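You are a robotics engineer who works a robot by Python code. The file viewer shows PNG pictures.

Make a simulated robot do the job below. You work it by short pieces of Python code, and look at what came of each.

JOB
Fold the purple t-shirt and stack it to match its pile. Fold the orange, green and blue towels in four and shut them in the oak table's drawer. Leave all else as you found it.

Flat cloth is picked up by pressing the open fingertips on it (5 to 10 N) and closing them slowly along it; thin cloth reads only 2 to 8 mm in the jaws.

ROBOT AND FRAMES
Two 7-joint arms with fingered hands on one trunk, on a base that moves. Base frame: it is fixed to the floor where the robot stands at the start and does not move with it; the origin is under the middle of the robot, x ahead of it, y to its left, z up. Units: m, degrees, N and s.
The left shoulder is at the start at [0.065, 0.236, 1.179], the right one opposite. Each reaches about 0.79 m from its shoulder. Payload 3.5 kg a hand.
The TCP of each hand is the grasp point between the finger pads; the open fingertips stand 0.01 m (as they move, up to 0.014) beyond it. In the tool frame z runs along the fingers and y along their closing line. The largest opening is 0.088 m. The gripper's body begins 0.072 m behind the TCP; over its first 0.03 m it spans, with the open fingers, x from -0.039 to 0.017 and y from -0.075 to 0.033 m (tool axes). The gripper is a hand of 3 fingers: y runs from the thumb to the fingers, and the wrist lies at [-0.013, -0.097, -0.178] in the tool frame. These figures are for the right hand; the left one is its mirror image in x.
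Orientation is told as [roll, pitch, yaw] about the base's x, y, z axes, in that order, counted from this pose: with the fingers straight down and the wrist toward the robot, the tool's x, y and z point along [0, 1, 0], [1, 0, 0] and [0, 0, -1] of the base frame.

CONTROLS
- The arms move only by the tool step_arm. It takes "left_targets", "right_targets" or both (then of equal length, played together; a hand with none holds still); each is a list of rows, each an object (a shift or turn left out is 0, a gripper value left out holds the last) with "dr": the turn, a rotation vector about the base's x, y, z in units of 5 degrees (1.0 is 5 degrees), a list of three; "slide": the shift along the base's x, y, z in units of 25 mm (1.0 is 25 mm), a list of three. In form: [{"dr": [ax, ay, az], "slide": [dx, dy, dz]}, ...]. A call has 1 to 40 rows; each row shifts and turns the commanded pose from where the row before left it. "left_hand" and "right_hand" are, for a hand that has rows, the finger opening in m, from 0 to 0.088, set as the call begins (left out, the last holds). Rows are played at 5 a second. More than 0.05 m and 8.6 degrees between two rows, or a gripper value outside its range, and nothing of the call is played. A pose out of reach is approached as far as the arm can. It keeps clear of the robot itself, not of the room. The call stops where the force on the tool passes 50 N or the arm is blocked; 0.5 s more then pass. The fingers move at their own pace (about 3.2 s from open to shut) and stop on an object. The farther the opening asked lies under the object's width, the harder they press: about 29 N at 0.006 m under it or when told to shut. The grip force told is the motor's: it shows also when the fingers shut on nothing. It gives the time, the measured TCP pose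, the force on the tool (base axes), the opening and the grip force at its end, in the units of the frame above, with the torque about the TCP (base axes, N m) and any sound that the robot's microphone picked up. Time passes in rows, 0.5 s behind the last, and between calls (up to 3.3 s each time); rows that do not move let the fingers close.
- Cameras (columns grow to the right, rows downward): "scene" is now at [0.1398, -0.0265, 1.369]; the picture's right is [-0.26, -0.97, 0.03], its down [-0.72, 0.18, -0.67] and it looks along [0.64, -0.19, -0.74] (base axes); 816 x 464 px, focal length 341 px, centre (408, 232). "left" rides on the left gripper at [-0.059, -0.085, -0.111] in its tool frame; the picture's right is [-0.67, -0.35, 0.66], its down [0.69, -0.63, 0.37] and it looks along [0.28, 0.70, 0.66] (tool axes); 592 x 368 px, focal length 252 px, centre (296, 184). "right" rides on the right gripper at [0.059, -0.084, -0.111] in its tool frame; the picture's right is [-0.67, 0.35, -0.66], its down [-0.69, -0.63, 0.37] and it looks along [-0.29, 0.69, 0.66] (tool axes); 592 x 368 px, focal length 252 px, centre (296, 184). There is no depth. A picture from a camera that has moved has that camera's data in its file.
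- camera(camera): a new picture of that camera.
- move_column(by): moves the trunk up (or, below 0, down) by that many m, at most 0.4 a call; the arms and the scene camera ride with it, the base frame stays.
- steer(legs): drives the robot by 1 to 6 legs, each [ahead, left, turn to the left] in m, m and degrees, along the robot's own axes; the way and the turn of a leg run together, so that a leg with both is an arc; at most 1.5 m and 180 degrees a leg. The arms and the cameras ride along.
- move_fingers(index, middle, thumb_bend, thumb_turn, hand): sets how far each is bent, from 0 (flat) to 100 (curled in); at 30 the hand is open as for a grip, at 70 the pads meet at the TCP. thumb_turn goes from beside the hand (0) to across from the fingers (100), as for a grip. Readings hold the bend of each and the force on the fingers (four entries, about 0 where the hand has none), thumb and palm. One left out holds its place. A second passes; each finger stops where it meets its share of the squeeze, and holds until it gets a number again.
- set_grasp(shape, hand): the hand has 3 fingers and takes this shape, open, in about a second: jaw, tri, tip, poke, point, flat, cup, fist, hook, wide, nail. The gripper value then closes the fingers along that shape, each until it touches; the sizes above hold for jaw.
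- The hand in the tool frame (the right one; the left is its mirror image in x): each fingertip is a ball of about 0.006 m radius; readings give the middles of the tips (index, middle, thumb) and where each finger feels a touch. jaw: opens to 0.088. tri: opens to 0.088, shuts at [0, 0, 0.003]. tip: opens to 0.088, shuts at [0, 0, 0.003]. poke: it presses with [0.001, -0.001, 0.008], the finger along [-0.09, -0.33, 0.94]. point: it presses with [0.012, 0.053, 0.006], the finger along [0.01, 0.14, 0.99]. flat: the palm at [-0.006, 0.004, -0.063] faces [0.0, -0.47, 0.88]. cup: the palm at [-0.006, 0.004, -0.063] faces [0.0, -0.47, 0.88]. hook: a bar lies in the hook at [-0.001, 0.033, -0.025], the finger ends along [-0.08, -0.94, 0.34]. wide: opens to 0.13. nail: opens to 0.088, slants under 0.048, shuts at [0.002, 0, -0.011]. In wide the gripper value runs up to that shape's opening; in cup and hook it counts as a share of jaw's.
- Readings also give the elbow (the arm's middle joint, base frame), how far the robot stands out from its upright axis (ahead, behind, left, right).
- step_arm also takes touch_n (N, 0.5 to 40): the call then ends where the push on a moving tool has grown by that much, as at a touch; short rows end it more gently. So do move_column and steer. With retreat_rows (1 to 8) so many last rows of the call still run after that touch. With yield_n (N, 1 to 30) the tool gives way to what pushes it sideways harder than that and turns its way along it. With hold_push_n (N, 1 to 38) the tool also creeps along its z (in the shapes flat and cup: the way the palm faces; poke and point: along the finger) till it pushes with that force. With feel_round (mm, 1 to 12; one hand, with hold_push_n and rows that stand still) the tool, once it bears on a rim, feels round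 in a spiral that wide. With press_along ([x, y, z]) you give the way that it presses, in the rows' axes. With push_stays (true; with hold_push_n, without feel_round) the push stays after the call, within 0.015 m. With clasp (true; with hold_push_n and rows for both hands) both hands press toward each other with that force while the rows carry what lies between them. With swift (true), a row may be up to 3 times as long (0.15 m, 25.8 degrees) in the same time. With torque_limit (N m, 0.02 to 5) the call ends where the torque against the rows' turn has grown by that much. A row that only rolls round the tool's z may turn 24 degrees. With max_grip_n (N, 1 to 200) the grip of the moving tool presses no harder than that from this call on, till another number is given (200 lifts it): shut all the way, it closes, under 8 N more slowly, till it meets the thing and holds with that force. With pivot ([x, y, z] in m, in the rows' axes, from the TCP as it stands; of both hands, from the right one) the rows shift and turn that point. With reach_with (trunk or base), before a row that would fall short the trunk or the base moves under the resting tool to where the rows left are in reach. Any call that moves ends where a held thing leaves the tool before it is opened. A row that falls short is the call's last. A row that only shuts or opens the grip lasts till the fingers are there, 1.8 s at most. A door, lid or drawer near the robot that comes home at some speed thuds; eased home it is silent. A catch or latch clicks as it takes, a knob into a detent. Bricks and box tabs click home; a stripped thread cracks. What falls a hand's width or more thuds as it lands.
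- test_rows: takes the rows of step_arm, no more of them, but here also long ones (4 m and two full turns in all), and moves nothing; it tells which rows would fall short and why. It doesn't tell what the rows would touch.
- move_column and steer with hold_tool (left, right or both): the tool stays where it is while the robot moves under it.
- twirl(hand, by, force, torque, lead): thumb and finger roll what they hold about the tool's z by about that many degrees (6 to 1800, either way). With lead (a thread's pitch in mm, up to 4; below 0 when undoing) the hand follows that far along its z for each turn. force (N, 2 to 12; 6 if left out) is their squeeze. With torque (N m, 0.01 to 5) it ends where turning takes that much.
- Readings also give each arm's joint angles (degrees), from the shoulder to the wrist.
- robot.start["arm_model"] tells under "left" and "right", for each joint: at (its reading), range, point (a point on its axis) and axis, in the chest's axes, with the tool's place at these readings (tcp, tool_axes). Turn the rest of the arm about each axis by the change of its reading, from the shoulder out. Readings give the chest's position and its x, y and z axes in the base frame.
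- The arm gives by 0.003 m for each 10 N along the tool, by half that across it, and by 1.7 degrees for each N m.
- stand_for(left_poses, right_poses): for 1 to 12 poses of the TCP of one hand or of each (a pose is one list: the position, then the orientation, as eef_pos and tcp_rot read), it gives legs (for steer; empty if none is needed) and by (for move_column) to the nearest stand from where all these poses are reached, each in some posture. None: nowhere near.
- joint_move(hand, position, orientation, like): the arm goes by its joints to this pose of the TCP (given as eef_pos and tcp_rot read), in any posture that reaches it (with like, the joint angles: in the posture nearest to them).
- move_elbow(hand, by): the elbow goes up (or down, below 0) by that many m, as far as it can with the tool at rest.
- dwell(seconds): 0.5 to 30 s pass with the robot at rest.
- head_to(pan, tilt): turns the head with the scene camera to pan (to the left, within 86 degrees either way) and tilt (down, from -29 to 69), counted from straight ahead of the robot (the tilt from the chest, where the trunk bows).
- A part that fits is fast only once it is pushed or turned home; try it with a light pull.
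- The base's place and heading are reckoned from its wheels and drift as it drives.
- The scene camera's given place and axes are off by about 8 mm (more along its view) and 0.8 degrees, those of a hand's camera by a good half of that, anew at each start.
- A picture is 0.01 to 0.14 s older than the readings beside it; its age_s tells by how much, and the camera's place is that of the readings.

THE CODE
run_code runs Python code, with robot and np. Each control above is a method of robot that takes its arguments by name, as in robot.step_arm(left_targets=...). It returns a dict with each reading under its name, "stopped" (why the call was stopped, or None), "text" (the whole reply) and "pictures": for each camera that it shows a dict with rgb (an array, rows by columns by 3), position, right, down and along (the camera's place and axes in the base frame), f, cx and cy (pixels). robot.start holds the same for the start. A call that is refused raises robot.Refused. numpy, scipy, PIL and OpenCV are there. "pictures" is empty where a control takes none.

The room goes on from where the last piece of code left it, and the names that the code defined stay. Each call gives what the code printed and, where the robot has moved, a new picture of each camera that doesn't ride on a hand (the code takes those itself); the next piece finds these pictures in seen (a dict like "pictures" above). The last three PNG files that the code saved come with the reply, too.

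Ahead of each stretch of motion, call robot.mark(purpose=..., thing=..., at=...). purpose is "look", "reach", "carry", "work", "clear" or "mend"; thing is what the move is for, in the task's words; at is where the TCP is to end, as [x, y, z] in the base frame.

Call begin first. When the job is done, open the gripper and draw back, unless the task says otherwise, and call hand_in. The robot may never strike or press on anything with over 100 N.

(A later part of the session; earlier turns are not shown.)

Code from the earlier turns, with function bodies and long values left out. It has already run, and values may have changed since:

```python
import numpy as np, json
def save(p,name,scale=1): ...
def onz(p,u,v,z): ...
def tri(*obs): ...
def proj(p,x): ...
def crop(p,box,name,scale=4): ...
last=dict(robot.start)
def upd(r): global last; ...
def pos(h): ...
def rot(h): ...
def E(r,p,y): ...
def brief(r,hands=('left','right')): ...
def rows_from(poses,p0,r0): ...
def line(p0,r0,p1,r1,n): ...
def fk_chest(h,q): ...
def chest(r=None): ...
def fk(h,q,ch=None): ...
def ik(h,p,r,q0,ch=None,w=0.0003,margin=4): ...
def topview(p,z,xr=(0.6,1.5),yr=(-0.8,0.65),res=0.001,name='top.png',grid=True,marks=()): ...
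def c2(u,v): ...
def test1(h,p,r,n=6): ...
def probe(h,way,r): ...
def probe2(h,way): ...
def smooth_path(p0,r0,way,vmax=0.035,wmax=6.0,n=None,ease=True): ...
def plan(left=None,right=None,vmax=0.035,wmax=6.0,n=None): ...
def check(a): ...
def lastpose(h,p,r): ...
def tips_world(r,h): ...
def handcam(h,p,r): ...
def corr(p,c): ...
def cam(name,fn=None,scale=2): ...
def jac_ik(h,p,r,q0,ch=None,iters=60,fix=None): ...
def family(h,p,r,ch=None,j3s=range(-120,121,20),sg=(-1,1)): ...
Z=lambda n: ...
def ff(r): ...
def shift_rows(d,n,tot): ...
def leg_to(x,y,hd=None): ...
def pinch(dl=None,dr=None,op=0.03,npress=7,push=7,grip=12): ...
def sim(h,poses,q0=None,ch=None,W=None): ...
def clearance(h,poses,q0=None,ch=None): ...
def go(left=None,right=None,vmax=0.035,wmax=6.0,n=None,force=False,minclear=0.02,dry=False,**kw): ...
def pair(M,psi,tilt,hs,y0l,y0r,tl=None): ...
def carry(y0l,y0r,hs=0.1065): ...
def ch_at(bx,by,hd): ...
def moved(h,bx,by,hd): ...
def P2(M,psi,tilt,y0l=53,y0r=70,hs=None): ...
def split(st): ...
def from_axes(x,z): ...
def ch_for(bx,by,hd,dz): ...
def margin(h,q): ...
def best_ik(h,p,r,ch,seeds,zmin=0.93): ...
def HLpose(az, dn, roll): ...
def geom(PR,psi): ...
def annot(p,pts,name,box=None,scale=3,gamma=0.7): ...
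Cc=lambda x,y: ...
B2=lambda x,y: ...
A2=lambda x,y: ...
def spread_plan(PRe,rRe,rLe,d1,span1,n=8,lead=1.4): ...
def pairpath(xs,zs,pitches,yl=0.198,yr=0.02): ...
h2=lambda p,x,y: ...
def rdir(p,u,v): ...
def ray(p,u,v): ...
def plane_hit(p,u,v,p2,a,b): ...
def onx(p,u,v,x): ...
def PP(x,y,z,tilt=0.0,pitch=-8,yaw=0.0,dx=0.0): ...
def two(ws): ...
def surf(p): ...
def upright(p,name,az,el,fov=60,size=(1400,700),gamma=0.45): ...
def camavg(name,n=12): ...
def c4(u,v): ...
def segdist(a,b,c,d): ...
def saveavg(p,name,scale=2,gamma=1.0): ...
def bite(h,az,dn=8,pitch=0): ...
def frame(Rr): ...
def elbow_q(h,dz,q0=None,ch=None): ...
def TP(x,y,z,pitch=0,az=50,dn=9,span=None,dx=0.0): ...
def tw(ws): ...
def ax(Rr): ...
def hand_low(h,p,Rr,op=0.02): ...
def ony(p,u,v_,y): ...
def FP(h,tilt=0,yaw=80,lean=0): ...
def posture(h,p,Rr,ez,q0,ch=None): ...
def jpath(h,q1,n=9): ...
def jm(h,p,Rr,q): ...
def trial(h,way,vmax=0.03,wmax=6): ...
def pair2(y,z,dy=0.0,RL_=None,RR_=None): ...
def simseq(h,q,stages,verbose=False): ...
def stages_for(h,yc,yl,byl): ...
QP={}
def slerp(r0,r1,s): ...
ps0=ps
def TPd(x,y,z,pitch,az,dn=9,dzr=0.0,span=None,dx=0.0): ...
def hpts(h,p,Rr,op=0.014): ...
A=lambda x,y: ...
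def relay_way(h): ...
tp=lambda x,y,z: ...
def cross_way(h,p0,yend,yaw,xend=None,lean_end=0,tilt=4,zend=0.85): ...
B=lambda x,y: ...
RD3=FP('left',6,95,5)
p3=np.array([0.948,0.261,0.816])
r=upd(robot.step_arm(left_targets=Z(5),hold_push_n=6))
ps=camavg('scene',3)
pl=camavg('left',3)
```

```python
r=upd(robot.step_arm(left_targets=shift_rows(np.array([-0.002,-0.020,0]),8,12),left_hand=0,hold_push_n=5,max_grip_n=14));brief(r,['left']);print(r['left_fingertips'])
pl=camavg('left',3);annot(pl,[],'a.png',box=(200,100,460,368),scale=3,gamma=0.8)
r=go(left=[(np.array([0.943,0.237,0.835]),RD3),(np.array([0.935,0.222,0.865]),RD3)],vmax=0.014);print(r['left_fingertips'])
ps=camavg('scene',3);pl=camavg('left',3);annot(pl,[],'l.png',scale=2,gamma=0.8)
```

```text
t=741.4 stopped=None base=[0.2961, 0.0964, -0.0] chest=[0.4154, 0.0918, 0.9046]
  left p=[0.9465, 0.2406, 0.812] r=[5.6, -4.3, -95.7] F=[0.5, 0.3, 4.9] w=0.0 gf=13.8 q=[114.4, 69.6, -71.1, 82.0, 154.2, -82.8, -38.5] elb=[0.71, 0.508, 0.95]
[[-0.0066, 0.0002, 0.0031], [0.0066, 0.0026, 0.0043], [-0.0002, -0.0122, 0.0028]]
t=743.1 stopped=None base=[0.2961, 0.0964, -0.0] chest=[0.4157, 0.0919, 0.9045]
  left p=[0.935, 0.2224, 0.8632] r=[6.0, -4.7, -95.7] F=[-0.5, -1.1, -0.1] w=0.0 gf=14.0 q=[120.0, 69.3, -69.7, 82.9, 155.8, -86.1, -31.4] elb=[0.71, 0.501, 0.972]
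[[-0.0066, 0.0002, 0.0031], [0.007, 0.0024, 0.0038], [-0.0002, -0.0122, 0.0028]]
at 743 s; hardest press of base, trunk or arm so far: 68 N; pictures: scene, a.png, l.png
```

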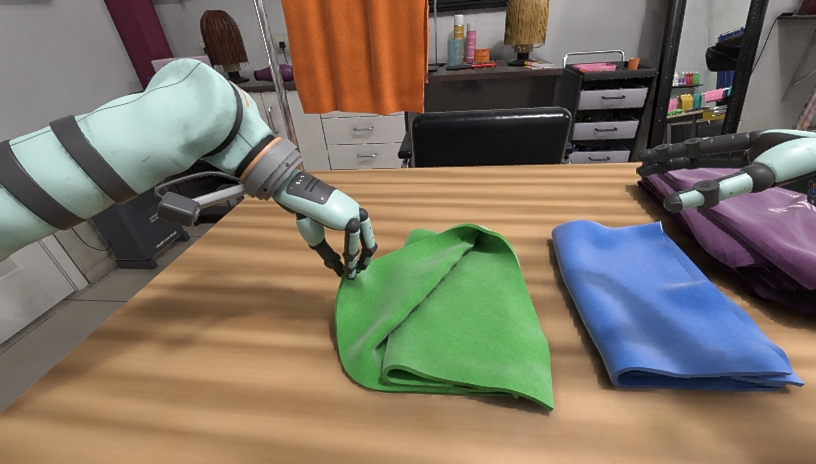

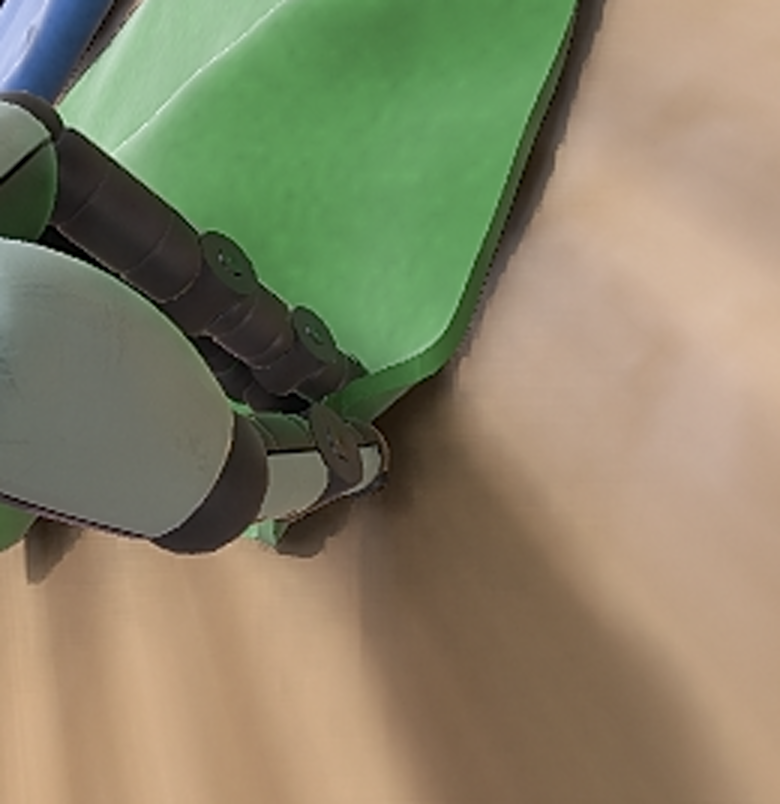

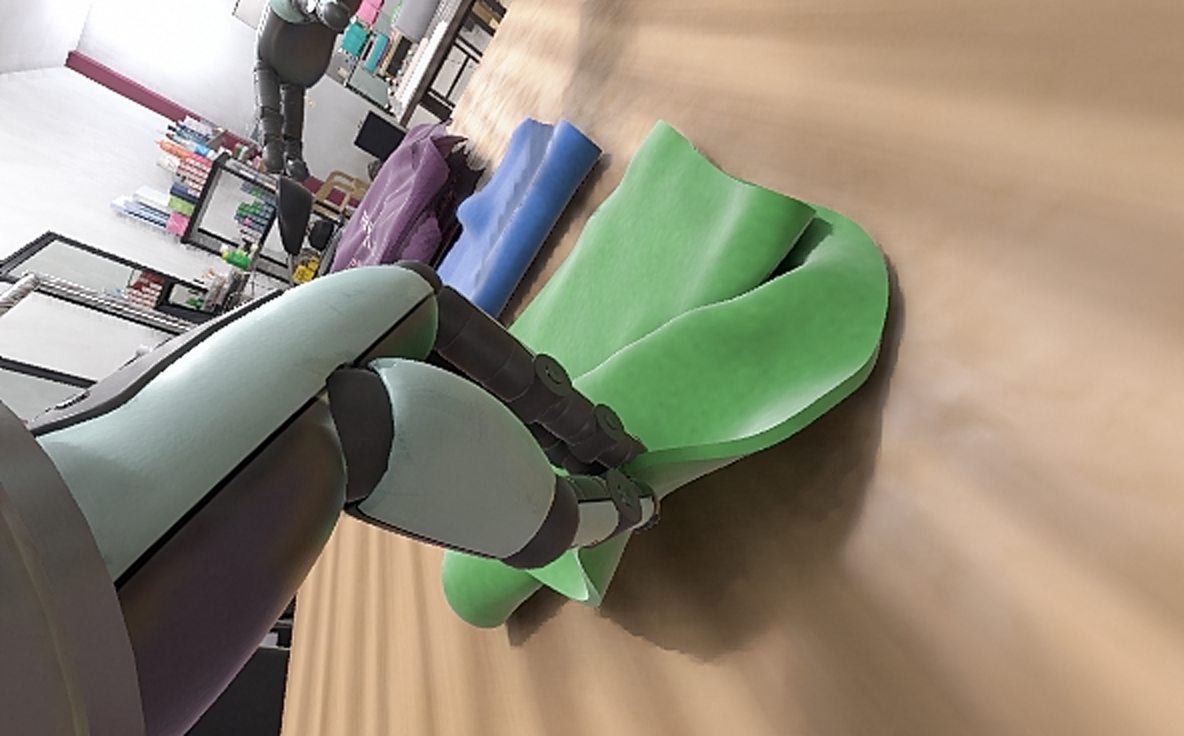

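```python
RD4=FP('left',8,108,0)
fl3=[(np.array([0.912,0.175,0.903]),FP('left',6,98,3)),(np.array([0.880,0.118,0.893]),FP('left',7,104,0)),(np.array([0.858,0.082,0.853]),RD4)]
robot.mark(purpose='mend',thing='green towel',at=list(fl3[-1][0]))
r=go(left=fl3,vmax=0.02)
ps=camavg('scene',3);pl=camavg('left',3);pr=camavg('right',3);annot(pl,[],'l.png',scale=2,gamma=0.8);annot(pr,[],'r.png',scale=2,gamma=0.9);annot(ps,[],'b.png',box=(300,180,660,440),scale=3,gamma=0.9)
```

```text
t=745.8 stopped=None base=[0.2961, 0.0964, -0.0] chest=[0.4156, 0.0914, 0.9049]
  left p=[0.8579, 0.0805, 0.8524] r=[7.5, 2.5, -107.7] F=[-2.4, -0.9, 1.4] w=0.0 gf=14.0 q=[128.2, 54.1, -73.6, 93.8, 145.1, -78.5, -20.7] elb=[0.746, 0.425, 0.993]
at 746 s; hardest press of base, trunk or arm so far: 68 N; pictures: scene, l.png, r.png, b.png
```

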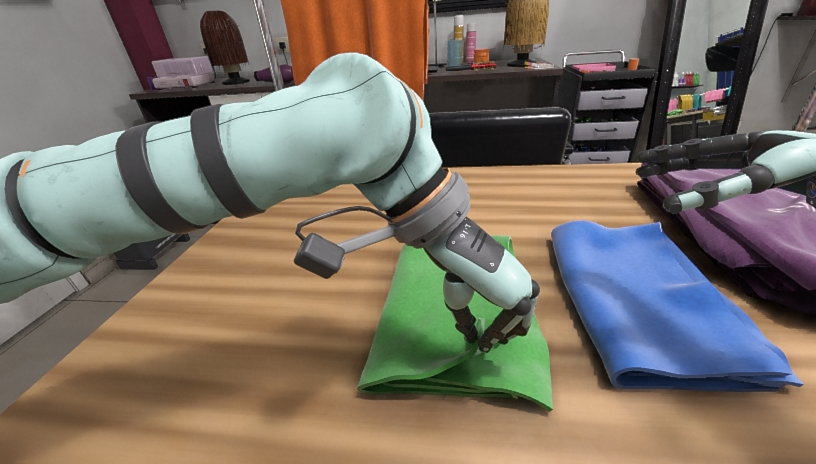

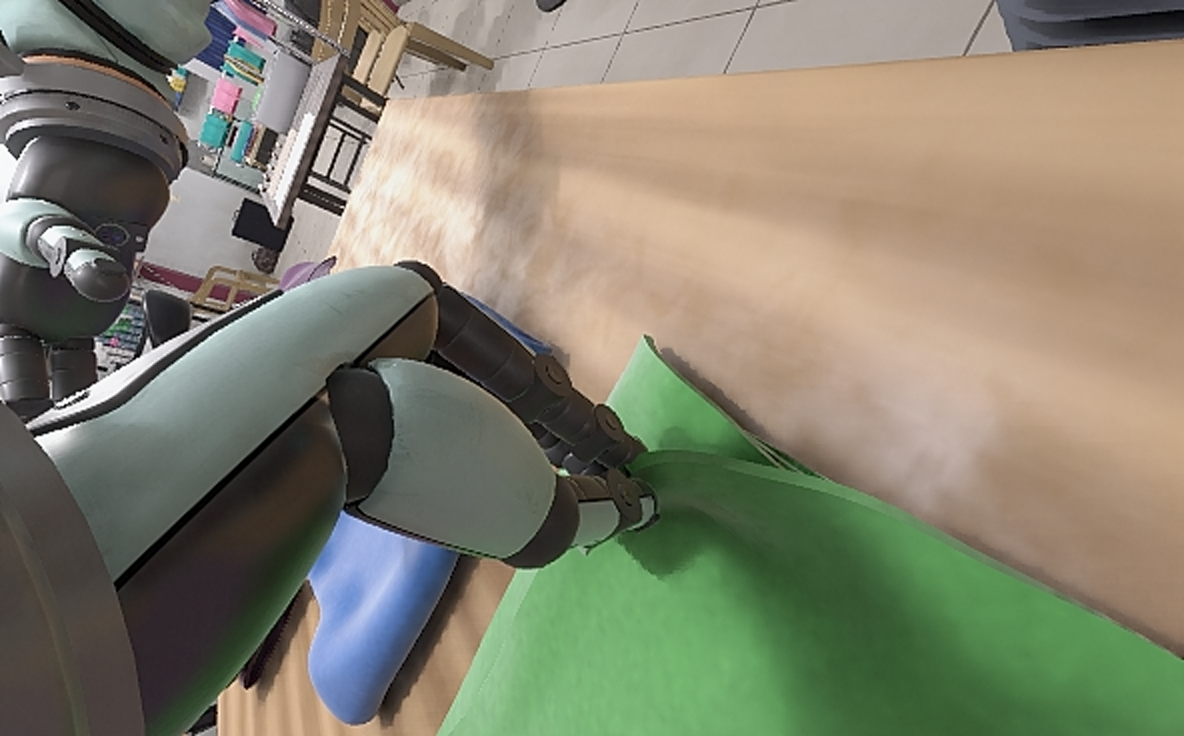

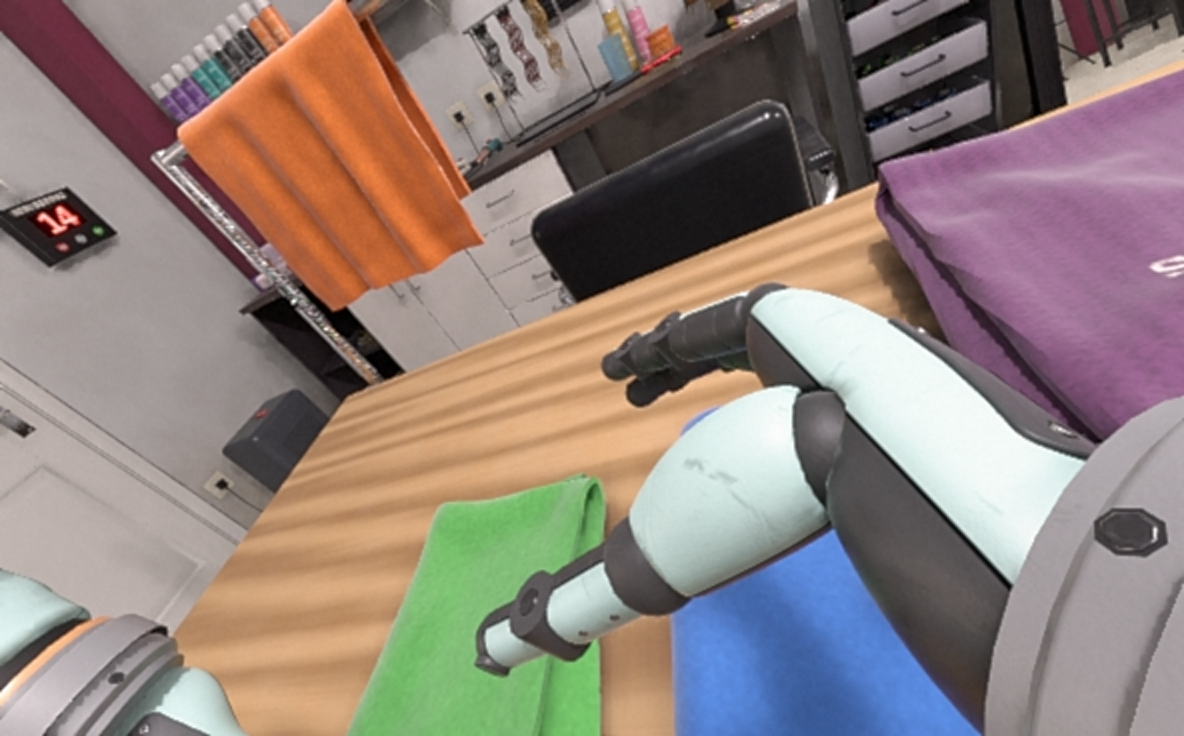

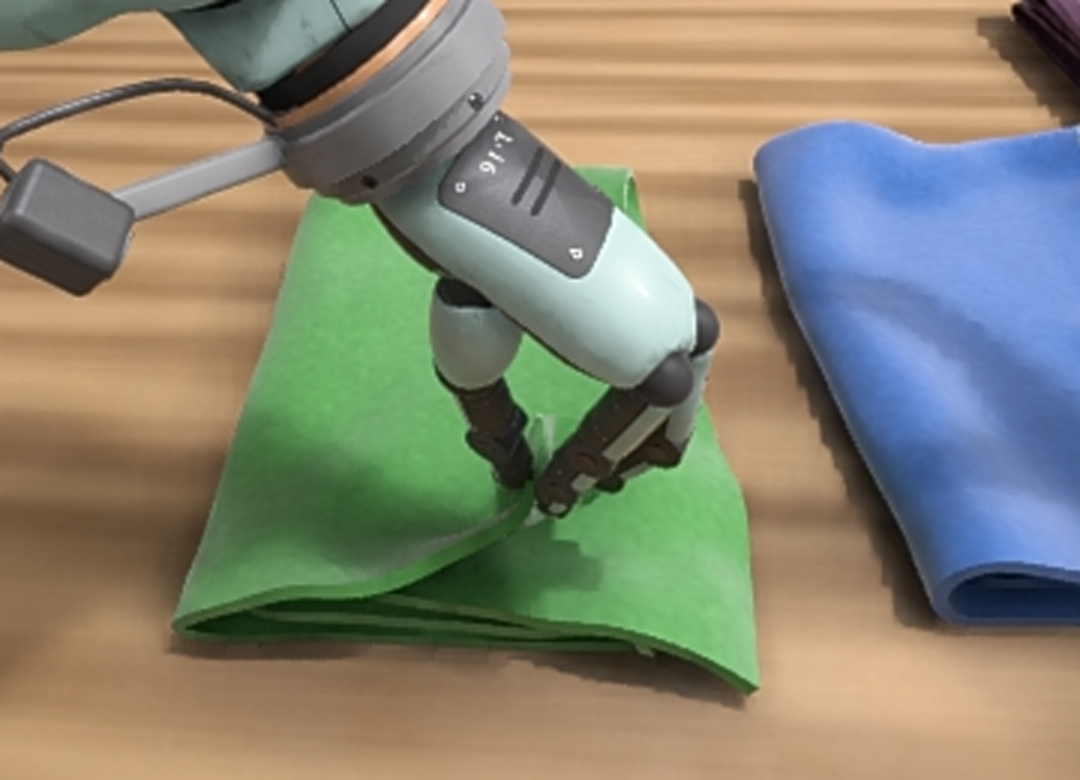

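```python
r=go(left=[(np.array([0.857,0.061,0.849]),RD4)],vmax=0.008)
robot.mark(purpose='clear',thing='green towel',at=[0.85,0.035,0.89])
r=go(left=[(np.array([0.852,0.043,0.851]),RD4),(np.array([0.85,0.033,0.885]),RD4)],n=8,left_hand=0.04)
ps=camavg('scene',3);pl=camavg('left',3);annot(pl,[],'l.png',scale=2,gamma=0.8);annot(ps,[],'b.png',box=(300,180,660,440),scale=3,gamma=0.9)
```

```text
t=747.0 stopped=None base=[0.2961, 0.0964, -0.0] chest=[0.4155, 0.0913, 0.905]
  left p=[0.8572, 0.0619, 0.8497] r=[7.8, 2.7, -107.7] F=[-2.5, 1.1, 0.7] w=0.0 gf=14.0 q=[128.7, 51.0, -73.9, 92.4, 143.3, -77.5, -19.6] elb=[0.751, 0.41, 0.993]
t=749.0 stopped=None base=[0.2961, 0.0964, -0.0] chest=[0.4155, 0.0913, 0.905]
  left p=[0.8495, 0.0322, 0.8848] r=[7.5, 2.1, -107.8] F=[0.5, 0.2, -1.4] w=0.0392 gf=0.0 q=[133.0, 46.3, -72.7, 87.3, 146.2, -80.4, -16.2] elb=[0.753, 0.382, 1.01]
at 749 s; hardest press of base, trunk or arm so far: 68 N; pictures: scene, l.png, b.png
```

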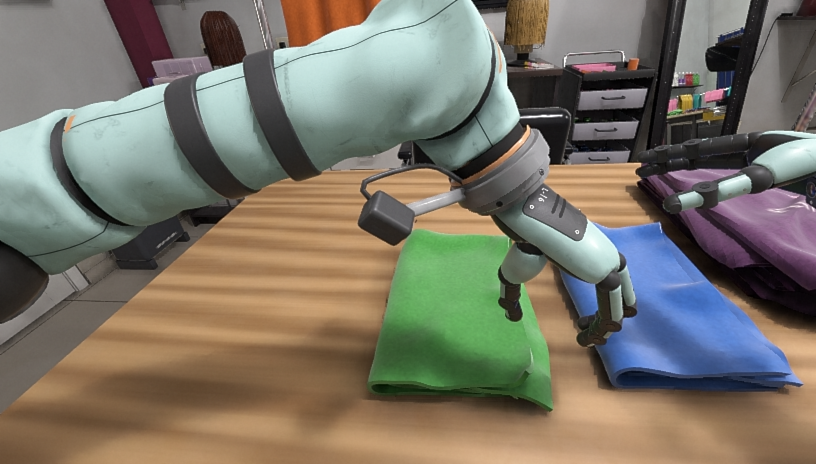

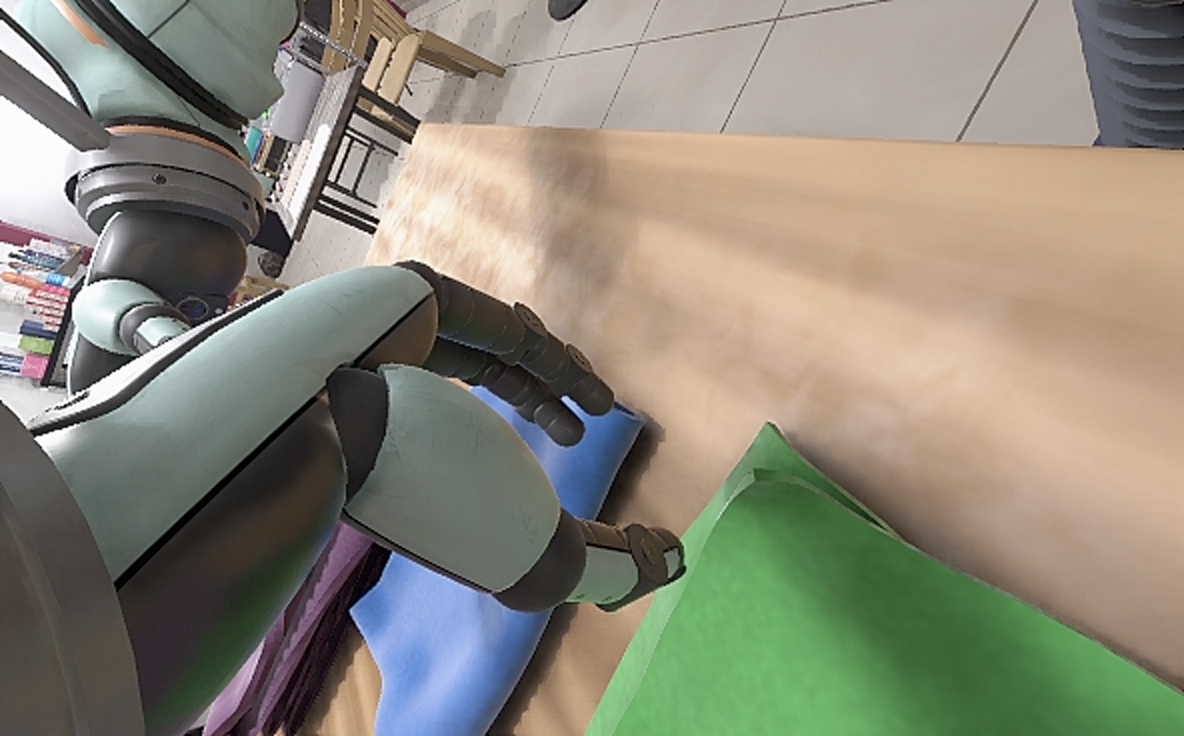

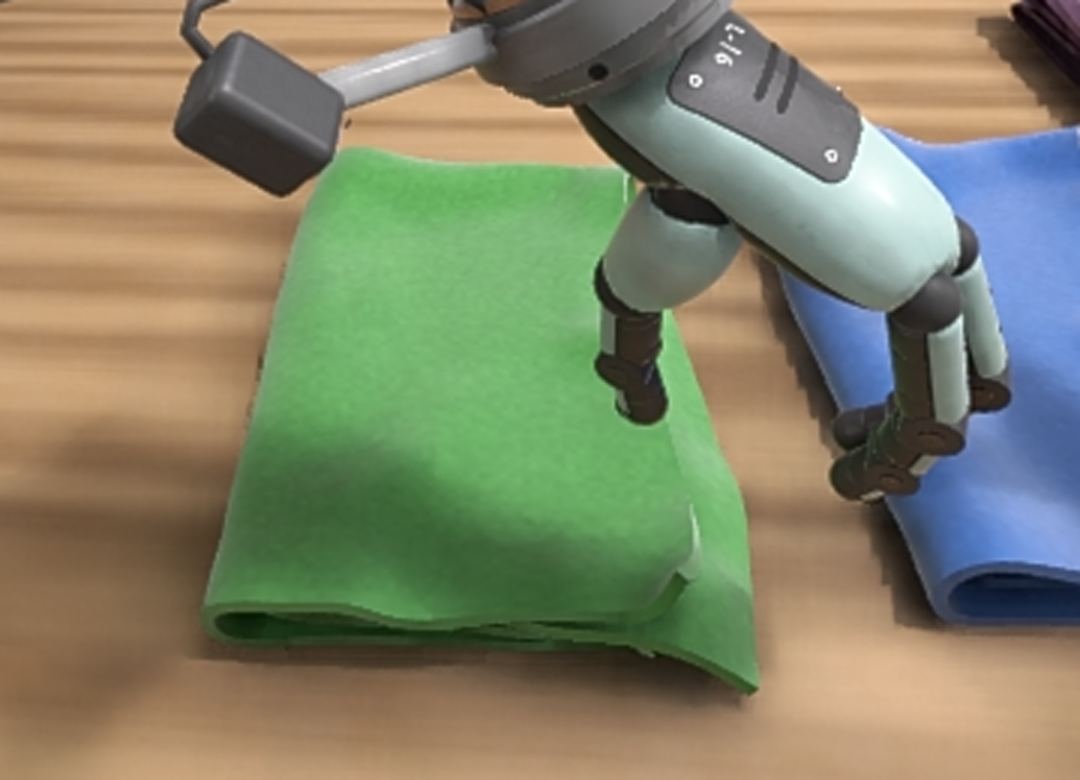

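```python
pr=camavg('right',6);ps=camavg('scene',4)
annot(pr,[],'r.png',box=(60,0,260,210),scale=5,gamma=0.9)
annot(ps0,[],'a.png',box=(140,0,360,190),scale=5,gamma=0.9)
print(ps0['position'],pr['position'])
```

```text
[ 0.67585221 -0.09767149  1.09163532] [ 0.83338971 -0.1289279   1.06754012]
at 749 s; hardest press of base, trunk or arm so far: 68 N; pictures: r.png, a.png
```

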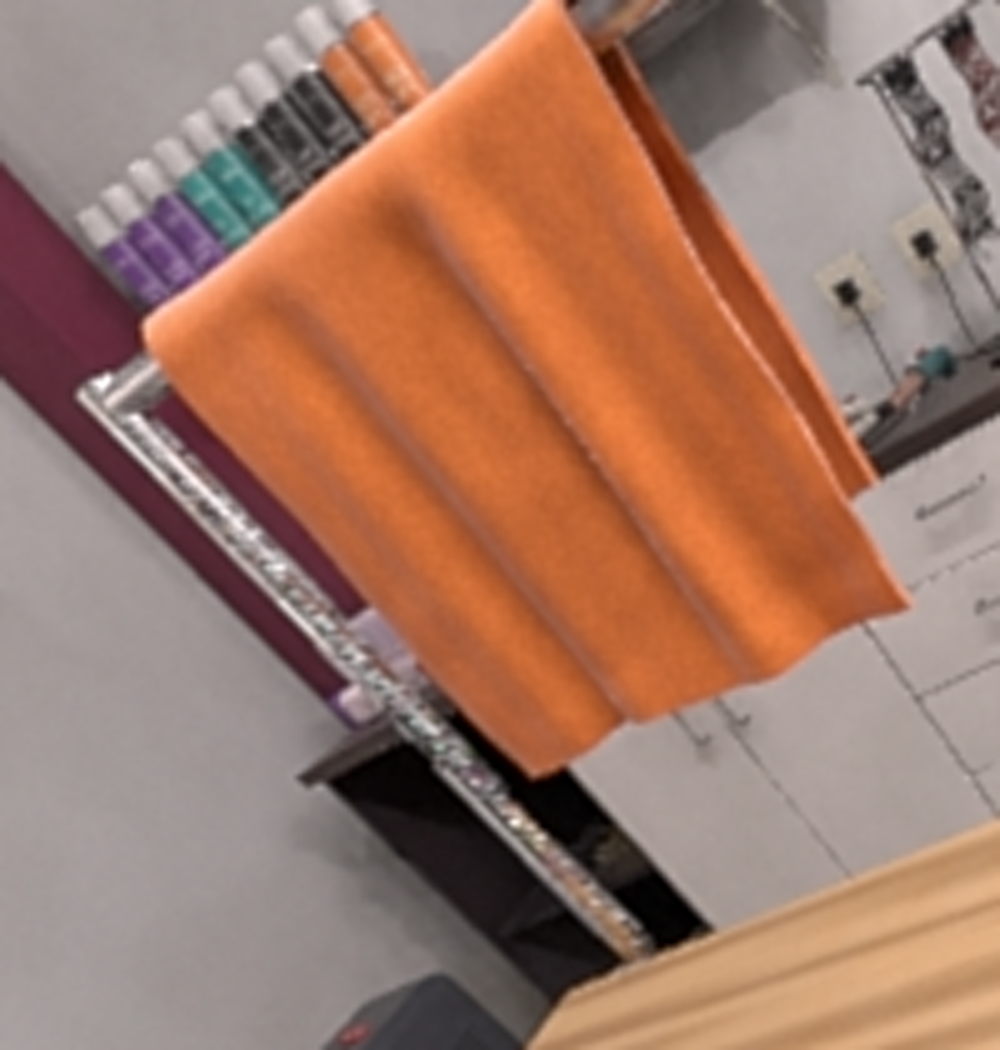

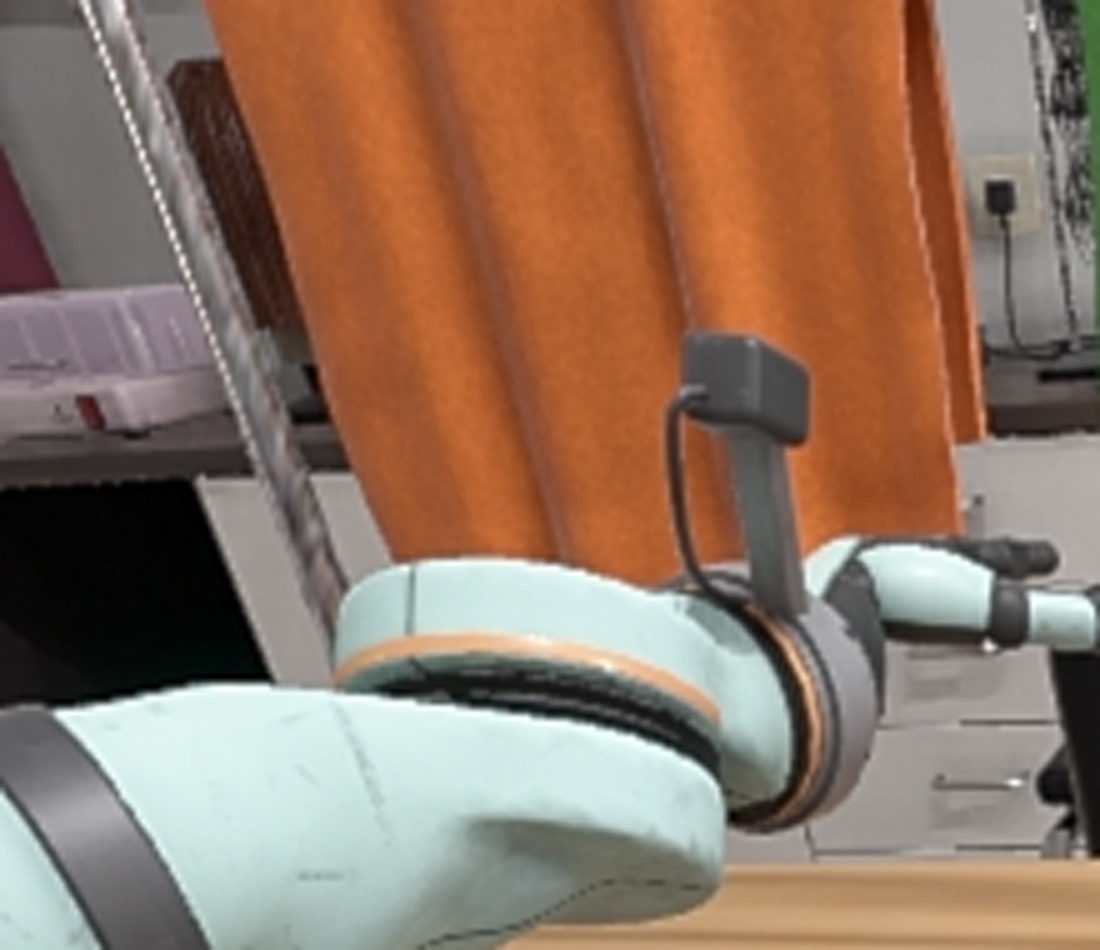

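```python
C=lambda x,y:(pr,60+x/5,y/5)
print('post',[onx(*C(*b),1.425).round(3) for b in [(100,395),(430,735),(632,950)]],'corner',onx(*C(535,777),1.40).round(3))
bx,by,_=last['robot x, y, heading']
pre={h:(np.array([bx+0.86,by+0.01+s*0.16,0.965]),bite(h,50,9)) for h,s in (('left',1),('right',-1))}
for h in ('left','right'):
    q,e,err=posture(h,*pre[h],0.975,[125,62,-88,72,40,-25,164]);QP[h]=q
    print(h,q.round(0),e.round(3),err)
robot.mark(purpose='reach',thing='orange towel',at=[1.40,0.42,0.95])
r=go(left=[(np.array([0.90,0.10,0.935]),slerp(rot('left'),pre['left'][1],0.15))],right=[(np.array([0.99,-0.06,0.975]),slerp(rot('right'),pre['right'][1],0.3))],left_hand=0.07)
for pp,el,w in jpath('left',QP['left'],7): print('   ',pp.round(3),el.round(3),w.round(3))
```

```text
post [array([1.425, 0.511, 1.191]), array([1.425, 0.509, 0.975]), array([1.425, 0.512, 0.798])] corner [1.4   0.445 0.932]
left [123.  67. -86.  77.  38. -29. 167.] [0.722 0.489 0.975] 1.0519457346079343e-05
right [123.  64. -85.  77.  37. -33. 169.] [ 0.73  -0.289  0.973] 9.502777446864485e-05
t=750.7 stopped=None base=[0.2961, 0.0964, -0.0] chest=[0.4162, 0.0916, 0.9043]
  left p=[0.9, 0.1005, 0.9349] r=[0.9, -12.9, -90.4] F=[-0.6, -1.9, 0.9] w=0.0718 gf=0.1 q=[126.1, 58.0, -63.9, 83.6, 151.1, -78.4, -11.8] elb=[0.738, 0.446, 0.99]
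  right p=[0.99, -0.0599, 0.9749] r=[75.3, 2.0, -21.5] F=[1.3, 3.0, -0.2] w=0.0799 gf=0.0 q=[113.9, 89.2, -66.8, 111.8, 69.3, -32.4, 137.1] elb=[0.63, -0.389, 0.9731]
    [0.898 0.103 0.938] [0.741 0.448 0.989] [0.908 0.238 1.09 ]
    [0.957 0.124 0.917] [0.739 0.455 0.986] [0.922 0.251 1.072]
    [1.017 0.151 0.908] [0.736 0.462 0.983] [0.934 0.266 1.053]
    [1.072 0.182 0.912] [0.733 0.469 0.981] [0.945 0.282 1.034]
    [1.116 0.215 0.928] [0.73  0.475 0.978] [0.955 0.3   1.016]
    [1.144 0.244 0.947] [0.727 0.482 0.976] [0.962 0.32  0.997]
    [1.157 0.267 0.963] [0.723 0.489 0.973] [0.969 0.341 0.979]
at 751 s; hardest press of base, trunk or arm so far: 68 N; pictures: scene
```

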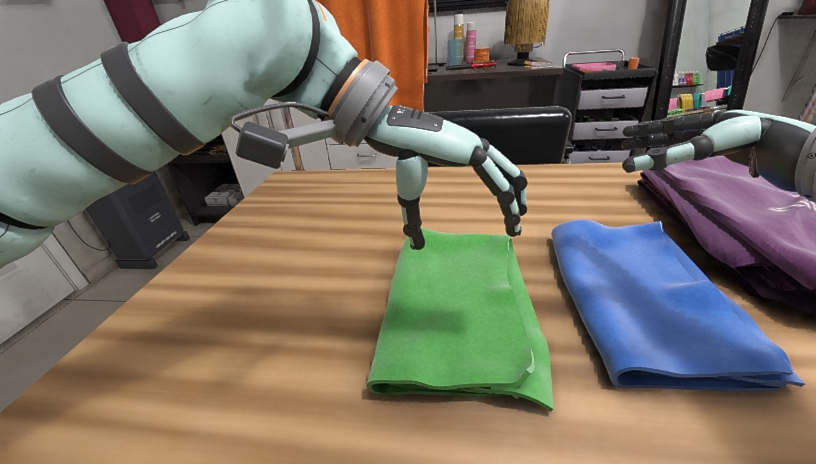

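```python
r=jm('left',*pre['left'],QP['left'])
r=go(right=[pre['right']])
ps=camavg('scene',4);pl=camavg('left',4);pr2=camavg('right',4);saveavg(pl,'l.png');saveavg(pr2,'r.png');saveavg(ps,'s.png')
```

```text
t=753.6 stopped=None base=[0.2961, 0.0964, -0.0] chest=[0.4163, 0.092, 0.9038]
  left p=[1.156, 0.2672, 0.9646] r=[-81.0, 0.1, 39.9] F=[-1.4, 1.6, 5.2] w=0.0718 gf=0.1 q=[123.4, 67.4, -85.2, 77.6, 39.3, -29.4, 165.5] elb=[0.716, 0.491, 0.975]
t=756.0 stopped=None base=[0.2961, 0.0964, -0.0] chest=[0.4165, 0.0923, 0.9044]
  right p=[1.1567, -0.0544, 0.9648] r=[80.7, -0.2, -39.8] F=[2.1, 2.4, -0.4] w=0.0799 gf=0.0 q=[112.0, 61.3, -64.1, 77.0, 43.0, -39.0, 153.0] elb=[0.733, -0.294, 0.932]
at 756 s; hardest press of base, trunk or arm so far: 68 N; pictures: scene, l.png, r.png, s.png
```

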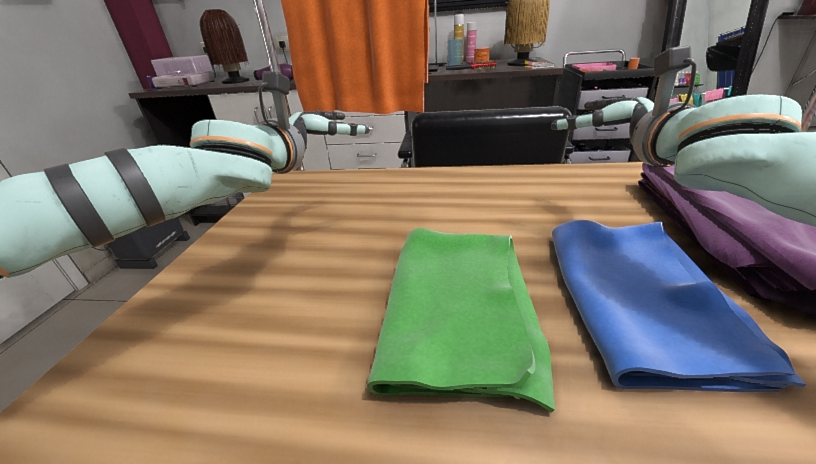

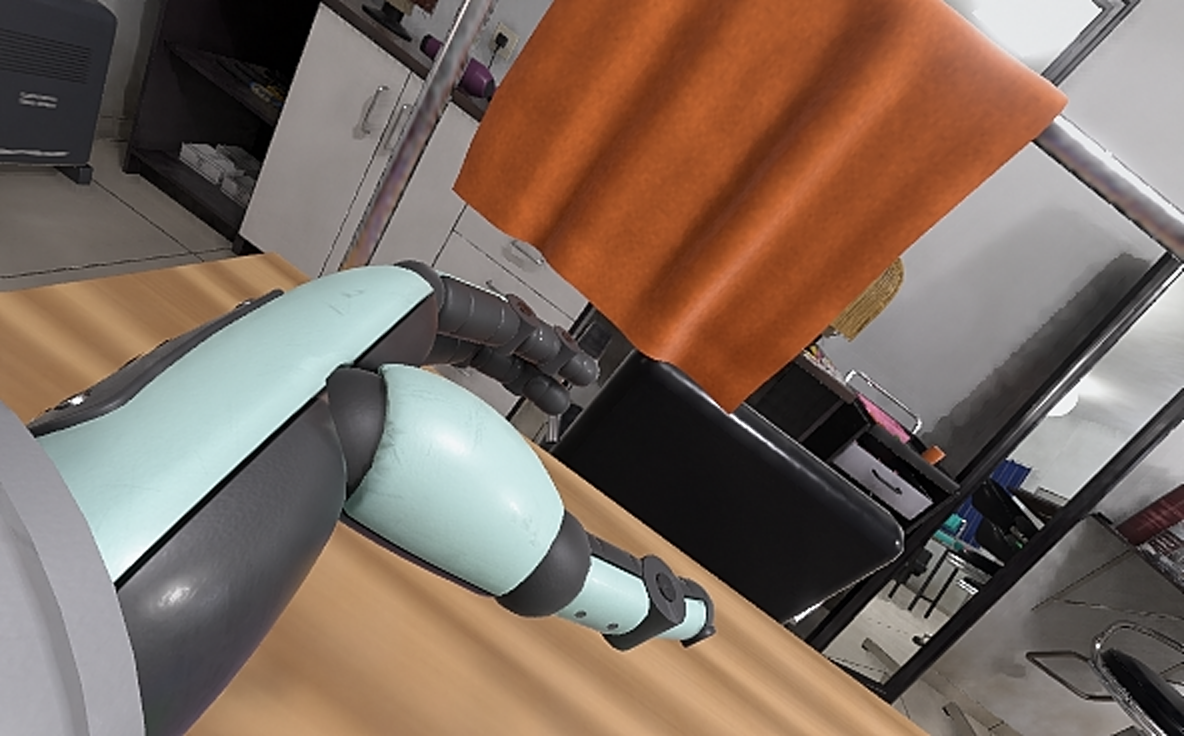

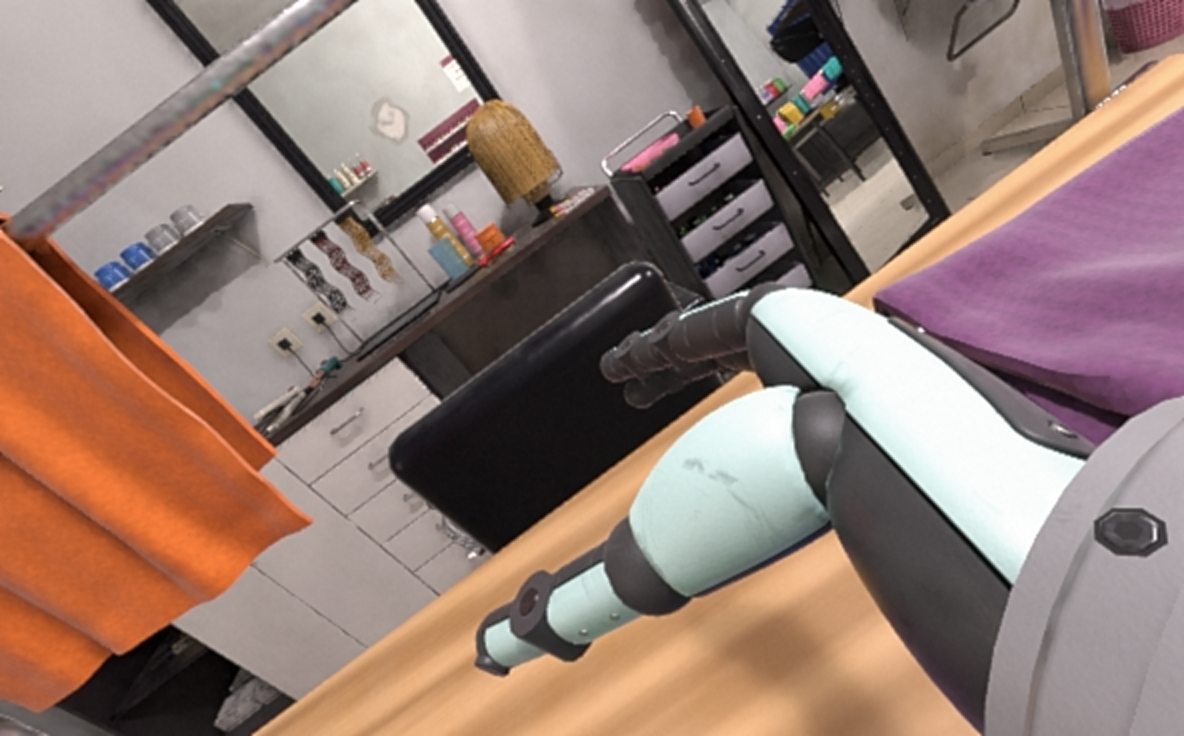

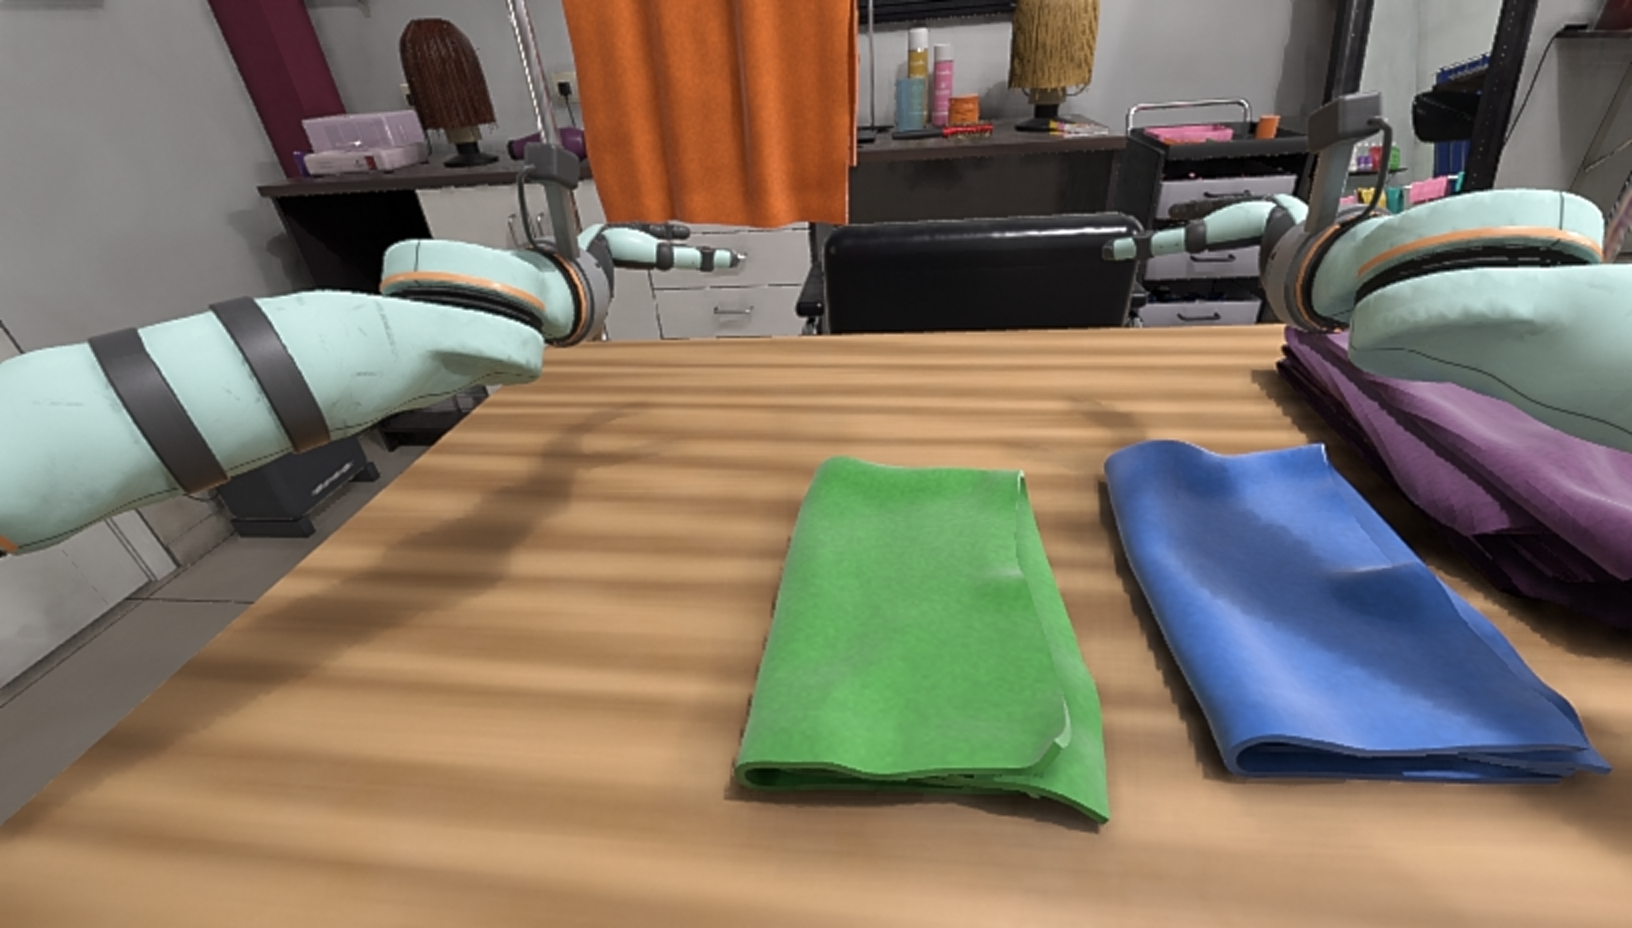

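```python
oL,e1=tri(h2(ps,609,226),h2(pl,453,188),C(535,777));oR,e2=tri(h2(ps,848,225),h2(pl,729,413),h2(pr2,312,521));print(oL,e1,oR,e2)
# post: intersect horizontal bearings
def bearing(p,u,v):
    o,d=ray(p,u,v);return o[:2],d[:2]/np.linalg.norm(d[:2])
Bs=[bearing(*h2(pl,433,100)),bearing(*h2(pl,372,230)),bearing(*h2(ps,535,70)),bearing(*C(430,735))]
A_=np.zeros((2,2));b_=np.zeros(2)
for o,d in Bs: M=np.eye(2)-np.outer(d,d);A_+=M;b_+=M@o
post=np.linalg.solve(A_,b_);print('post',post,[round(float(np.cross(post-o,d)),4) for o,d in Bs])
# hand outline from the hand camera: finger joints on the plane x_tool=-0.005
Rm=ax(rot('left'));P0=pos('left')
for n,(u,v) in dict(mcp=(425,275),pip_out=(522,296),dip_out=(572,335),tip=(597,368),back=(330,272)).items():
    o,d=ray(pl,u/2,v/2);ot=Rm.T@(o-P0);dt=Rm.T@d
    print(n,[(ot+dt*(xx-ot[0])/dt[0]).round(3) for xx in (-0.005,-0.015)])
```

```text
[1.4059 0.4505 0.9318] [0.0018, 0.0012, 0.0008] [1.4006 0.1791 0.9243] [0.0006, 0.0008, 0.0004]
post [1.41472752 0.4981186 ] [0.0011, 0.0008, -0.0018, -0.0001]
mcp [array([-0.005,  0.047, -0.058]), array([-0.015,  0.023, -0.068])]
pip_out [array([-0.005,  0.075, -0.013]), array([-0.015,  0.046, -0.032])]
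dip_out [array([-0.005,  0.067,  0.01 ]), array([-0.015,  0.039, -0.013])]
tip [array([-0.005,  0.05 ,  0.016]), array([-0.015,  0.026, -0.008])]
back [array([-0.005,  0.023, -0.084]), array([-0.015,  0.004, -0.089])]
at 756 s; hardest press of base, trunk or arm so far: 68 N; pictures: none, as the robot has not moved
```

```python
print({k:v for k,v in last.items() if 'stands' in k or 'out' in k})
r=upd(robot.steer(legs=[leg_to(0.466,0.29,0.0)]));brief(r)
ps=camavg('scene',4);pl=camavg('left',4);pr=camavg('right',4);saveavg(pl,'l.png');saveavg(pr,'r.png');saveavg(ps,'s.png')
```

```text
{'stands out': [0.91, 0.25, 0.47, 0.45], 'left hand out of reach, approached as far as the arm can': 'row 1', "left joints allow a turn about the tool's z of": [30.0, -160.0], "right joints allow a turn about the tool's z of": [80.0, -100.0], 'right hand out of reach, approached as far as the arm can': 'row 4 (row 4: the arm is stretched; short by 0.004 m and 0.0 degrees)'}
t=758.5 stopped=None base=[0.4674, 0.2837, 0.2] chest=[0.5881, 0.282, 0.9045]
  left p=[1.3268, 0.4607, 0.9655] r=[-81.0, 0.1, 40.2] F=[-1.7, -1.6, 5.2] w=0.0718 gf=0.1 q=[123.3, 67.4, -85.1, 77.6, 39.3, -29.5, 165.4] elb=[0.886, 0.682, 0.976]
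  right p=[1.3289, 0.1386, 0.9656] r=[80.8, -0.2, -39.5] F=[2.3, 2.7, -0.7] w=0.0799 gf=0.1 q=[112.0, 61.4, -64.1, 77.0, 43.1, -39.0, 152.9] elb=[0.906, -0.102, 0.933]
at 758 s; hardest press of base, trunk or arm so far: 68 N; pictures: scene, l.png, r.png, s.png
```

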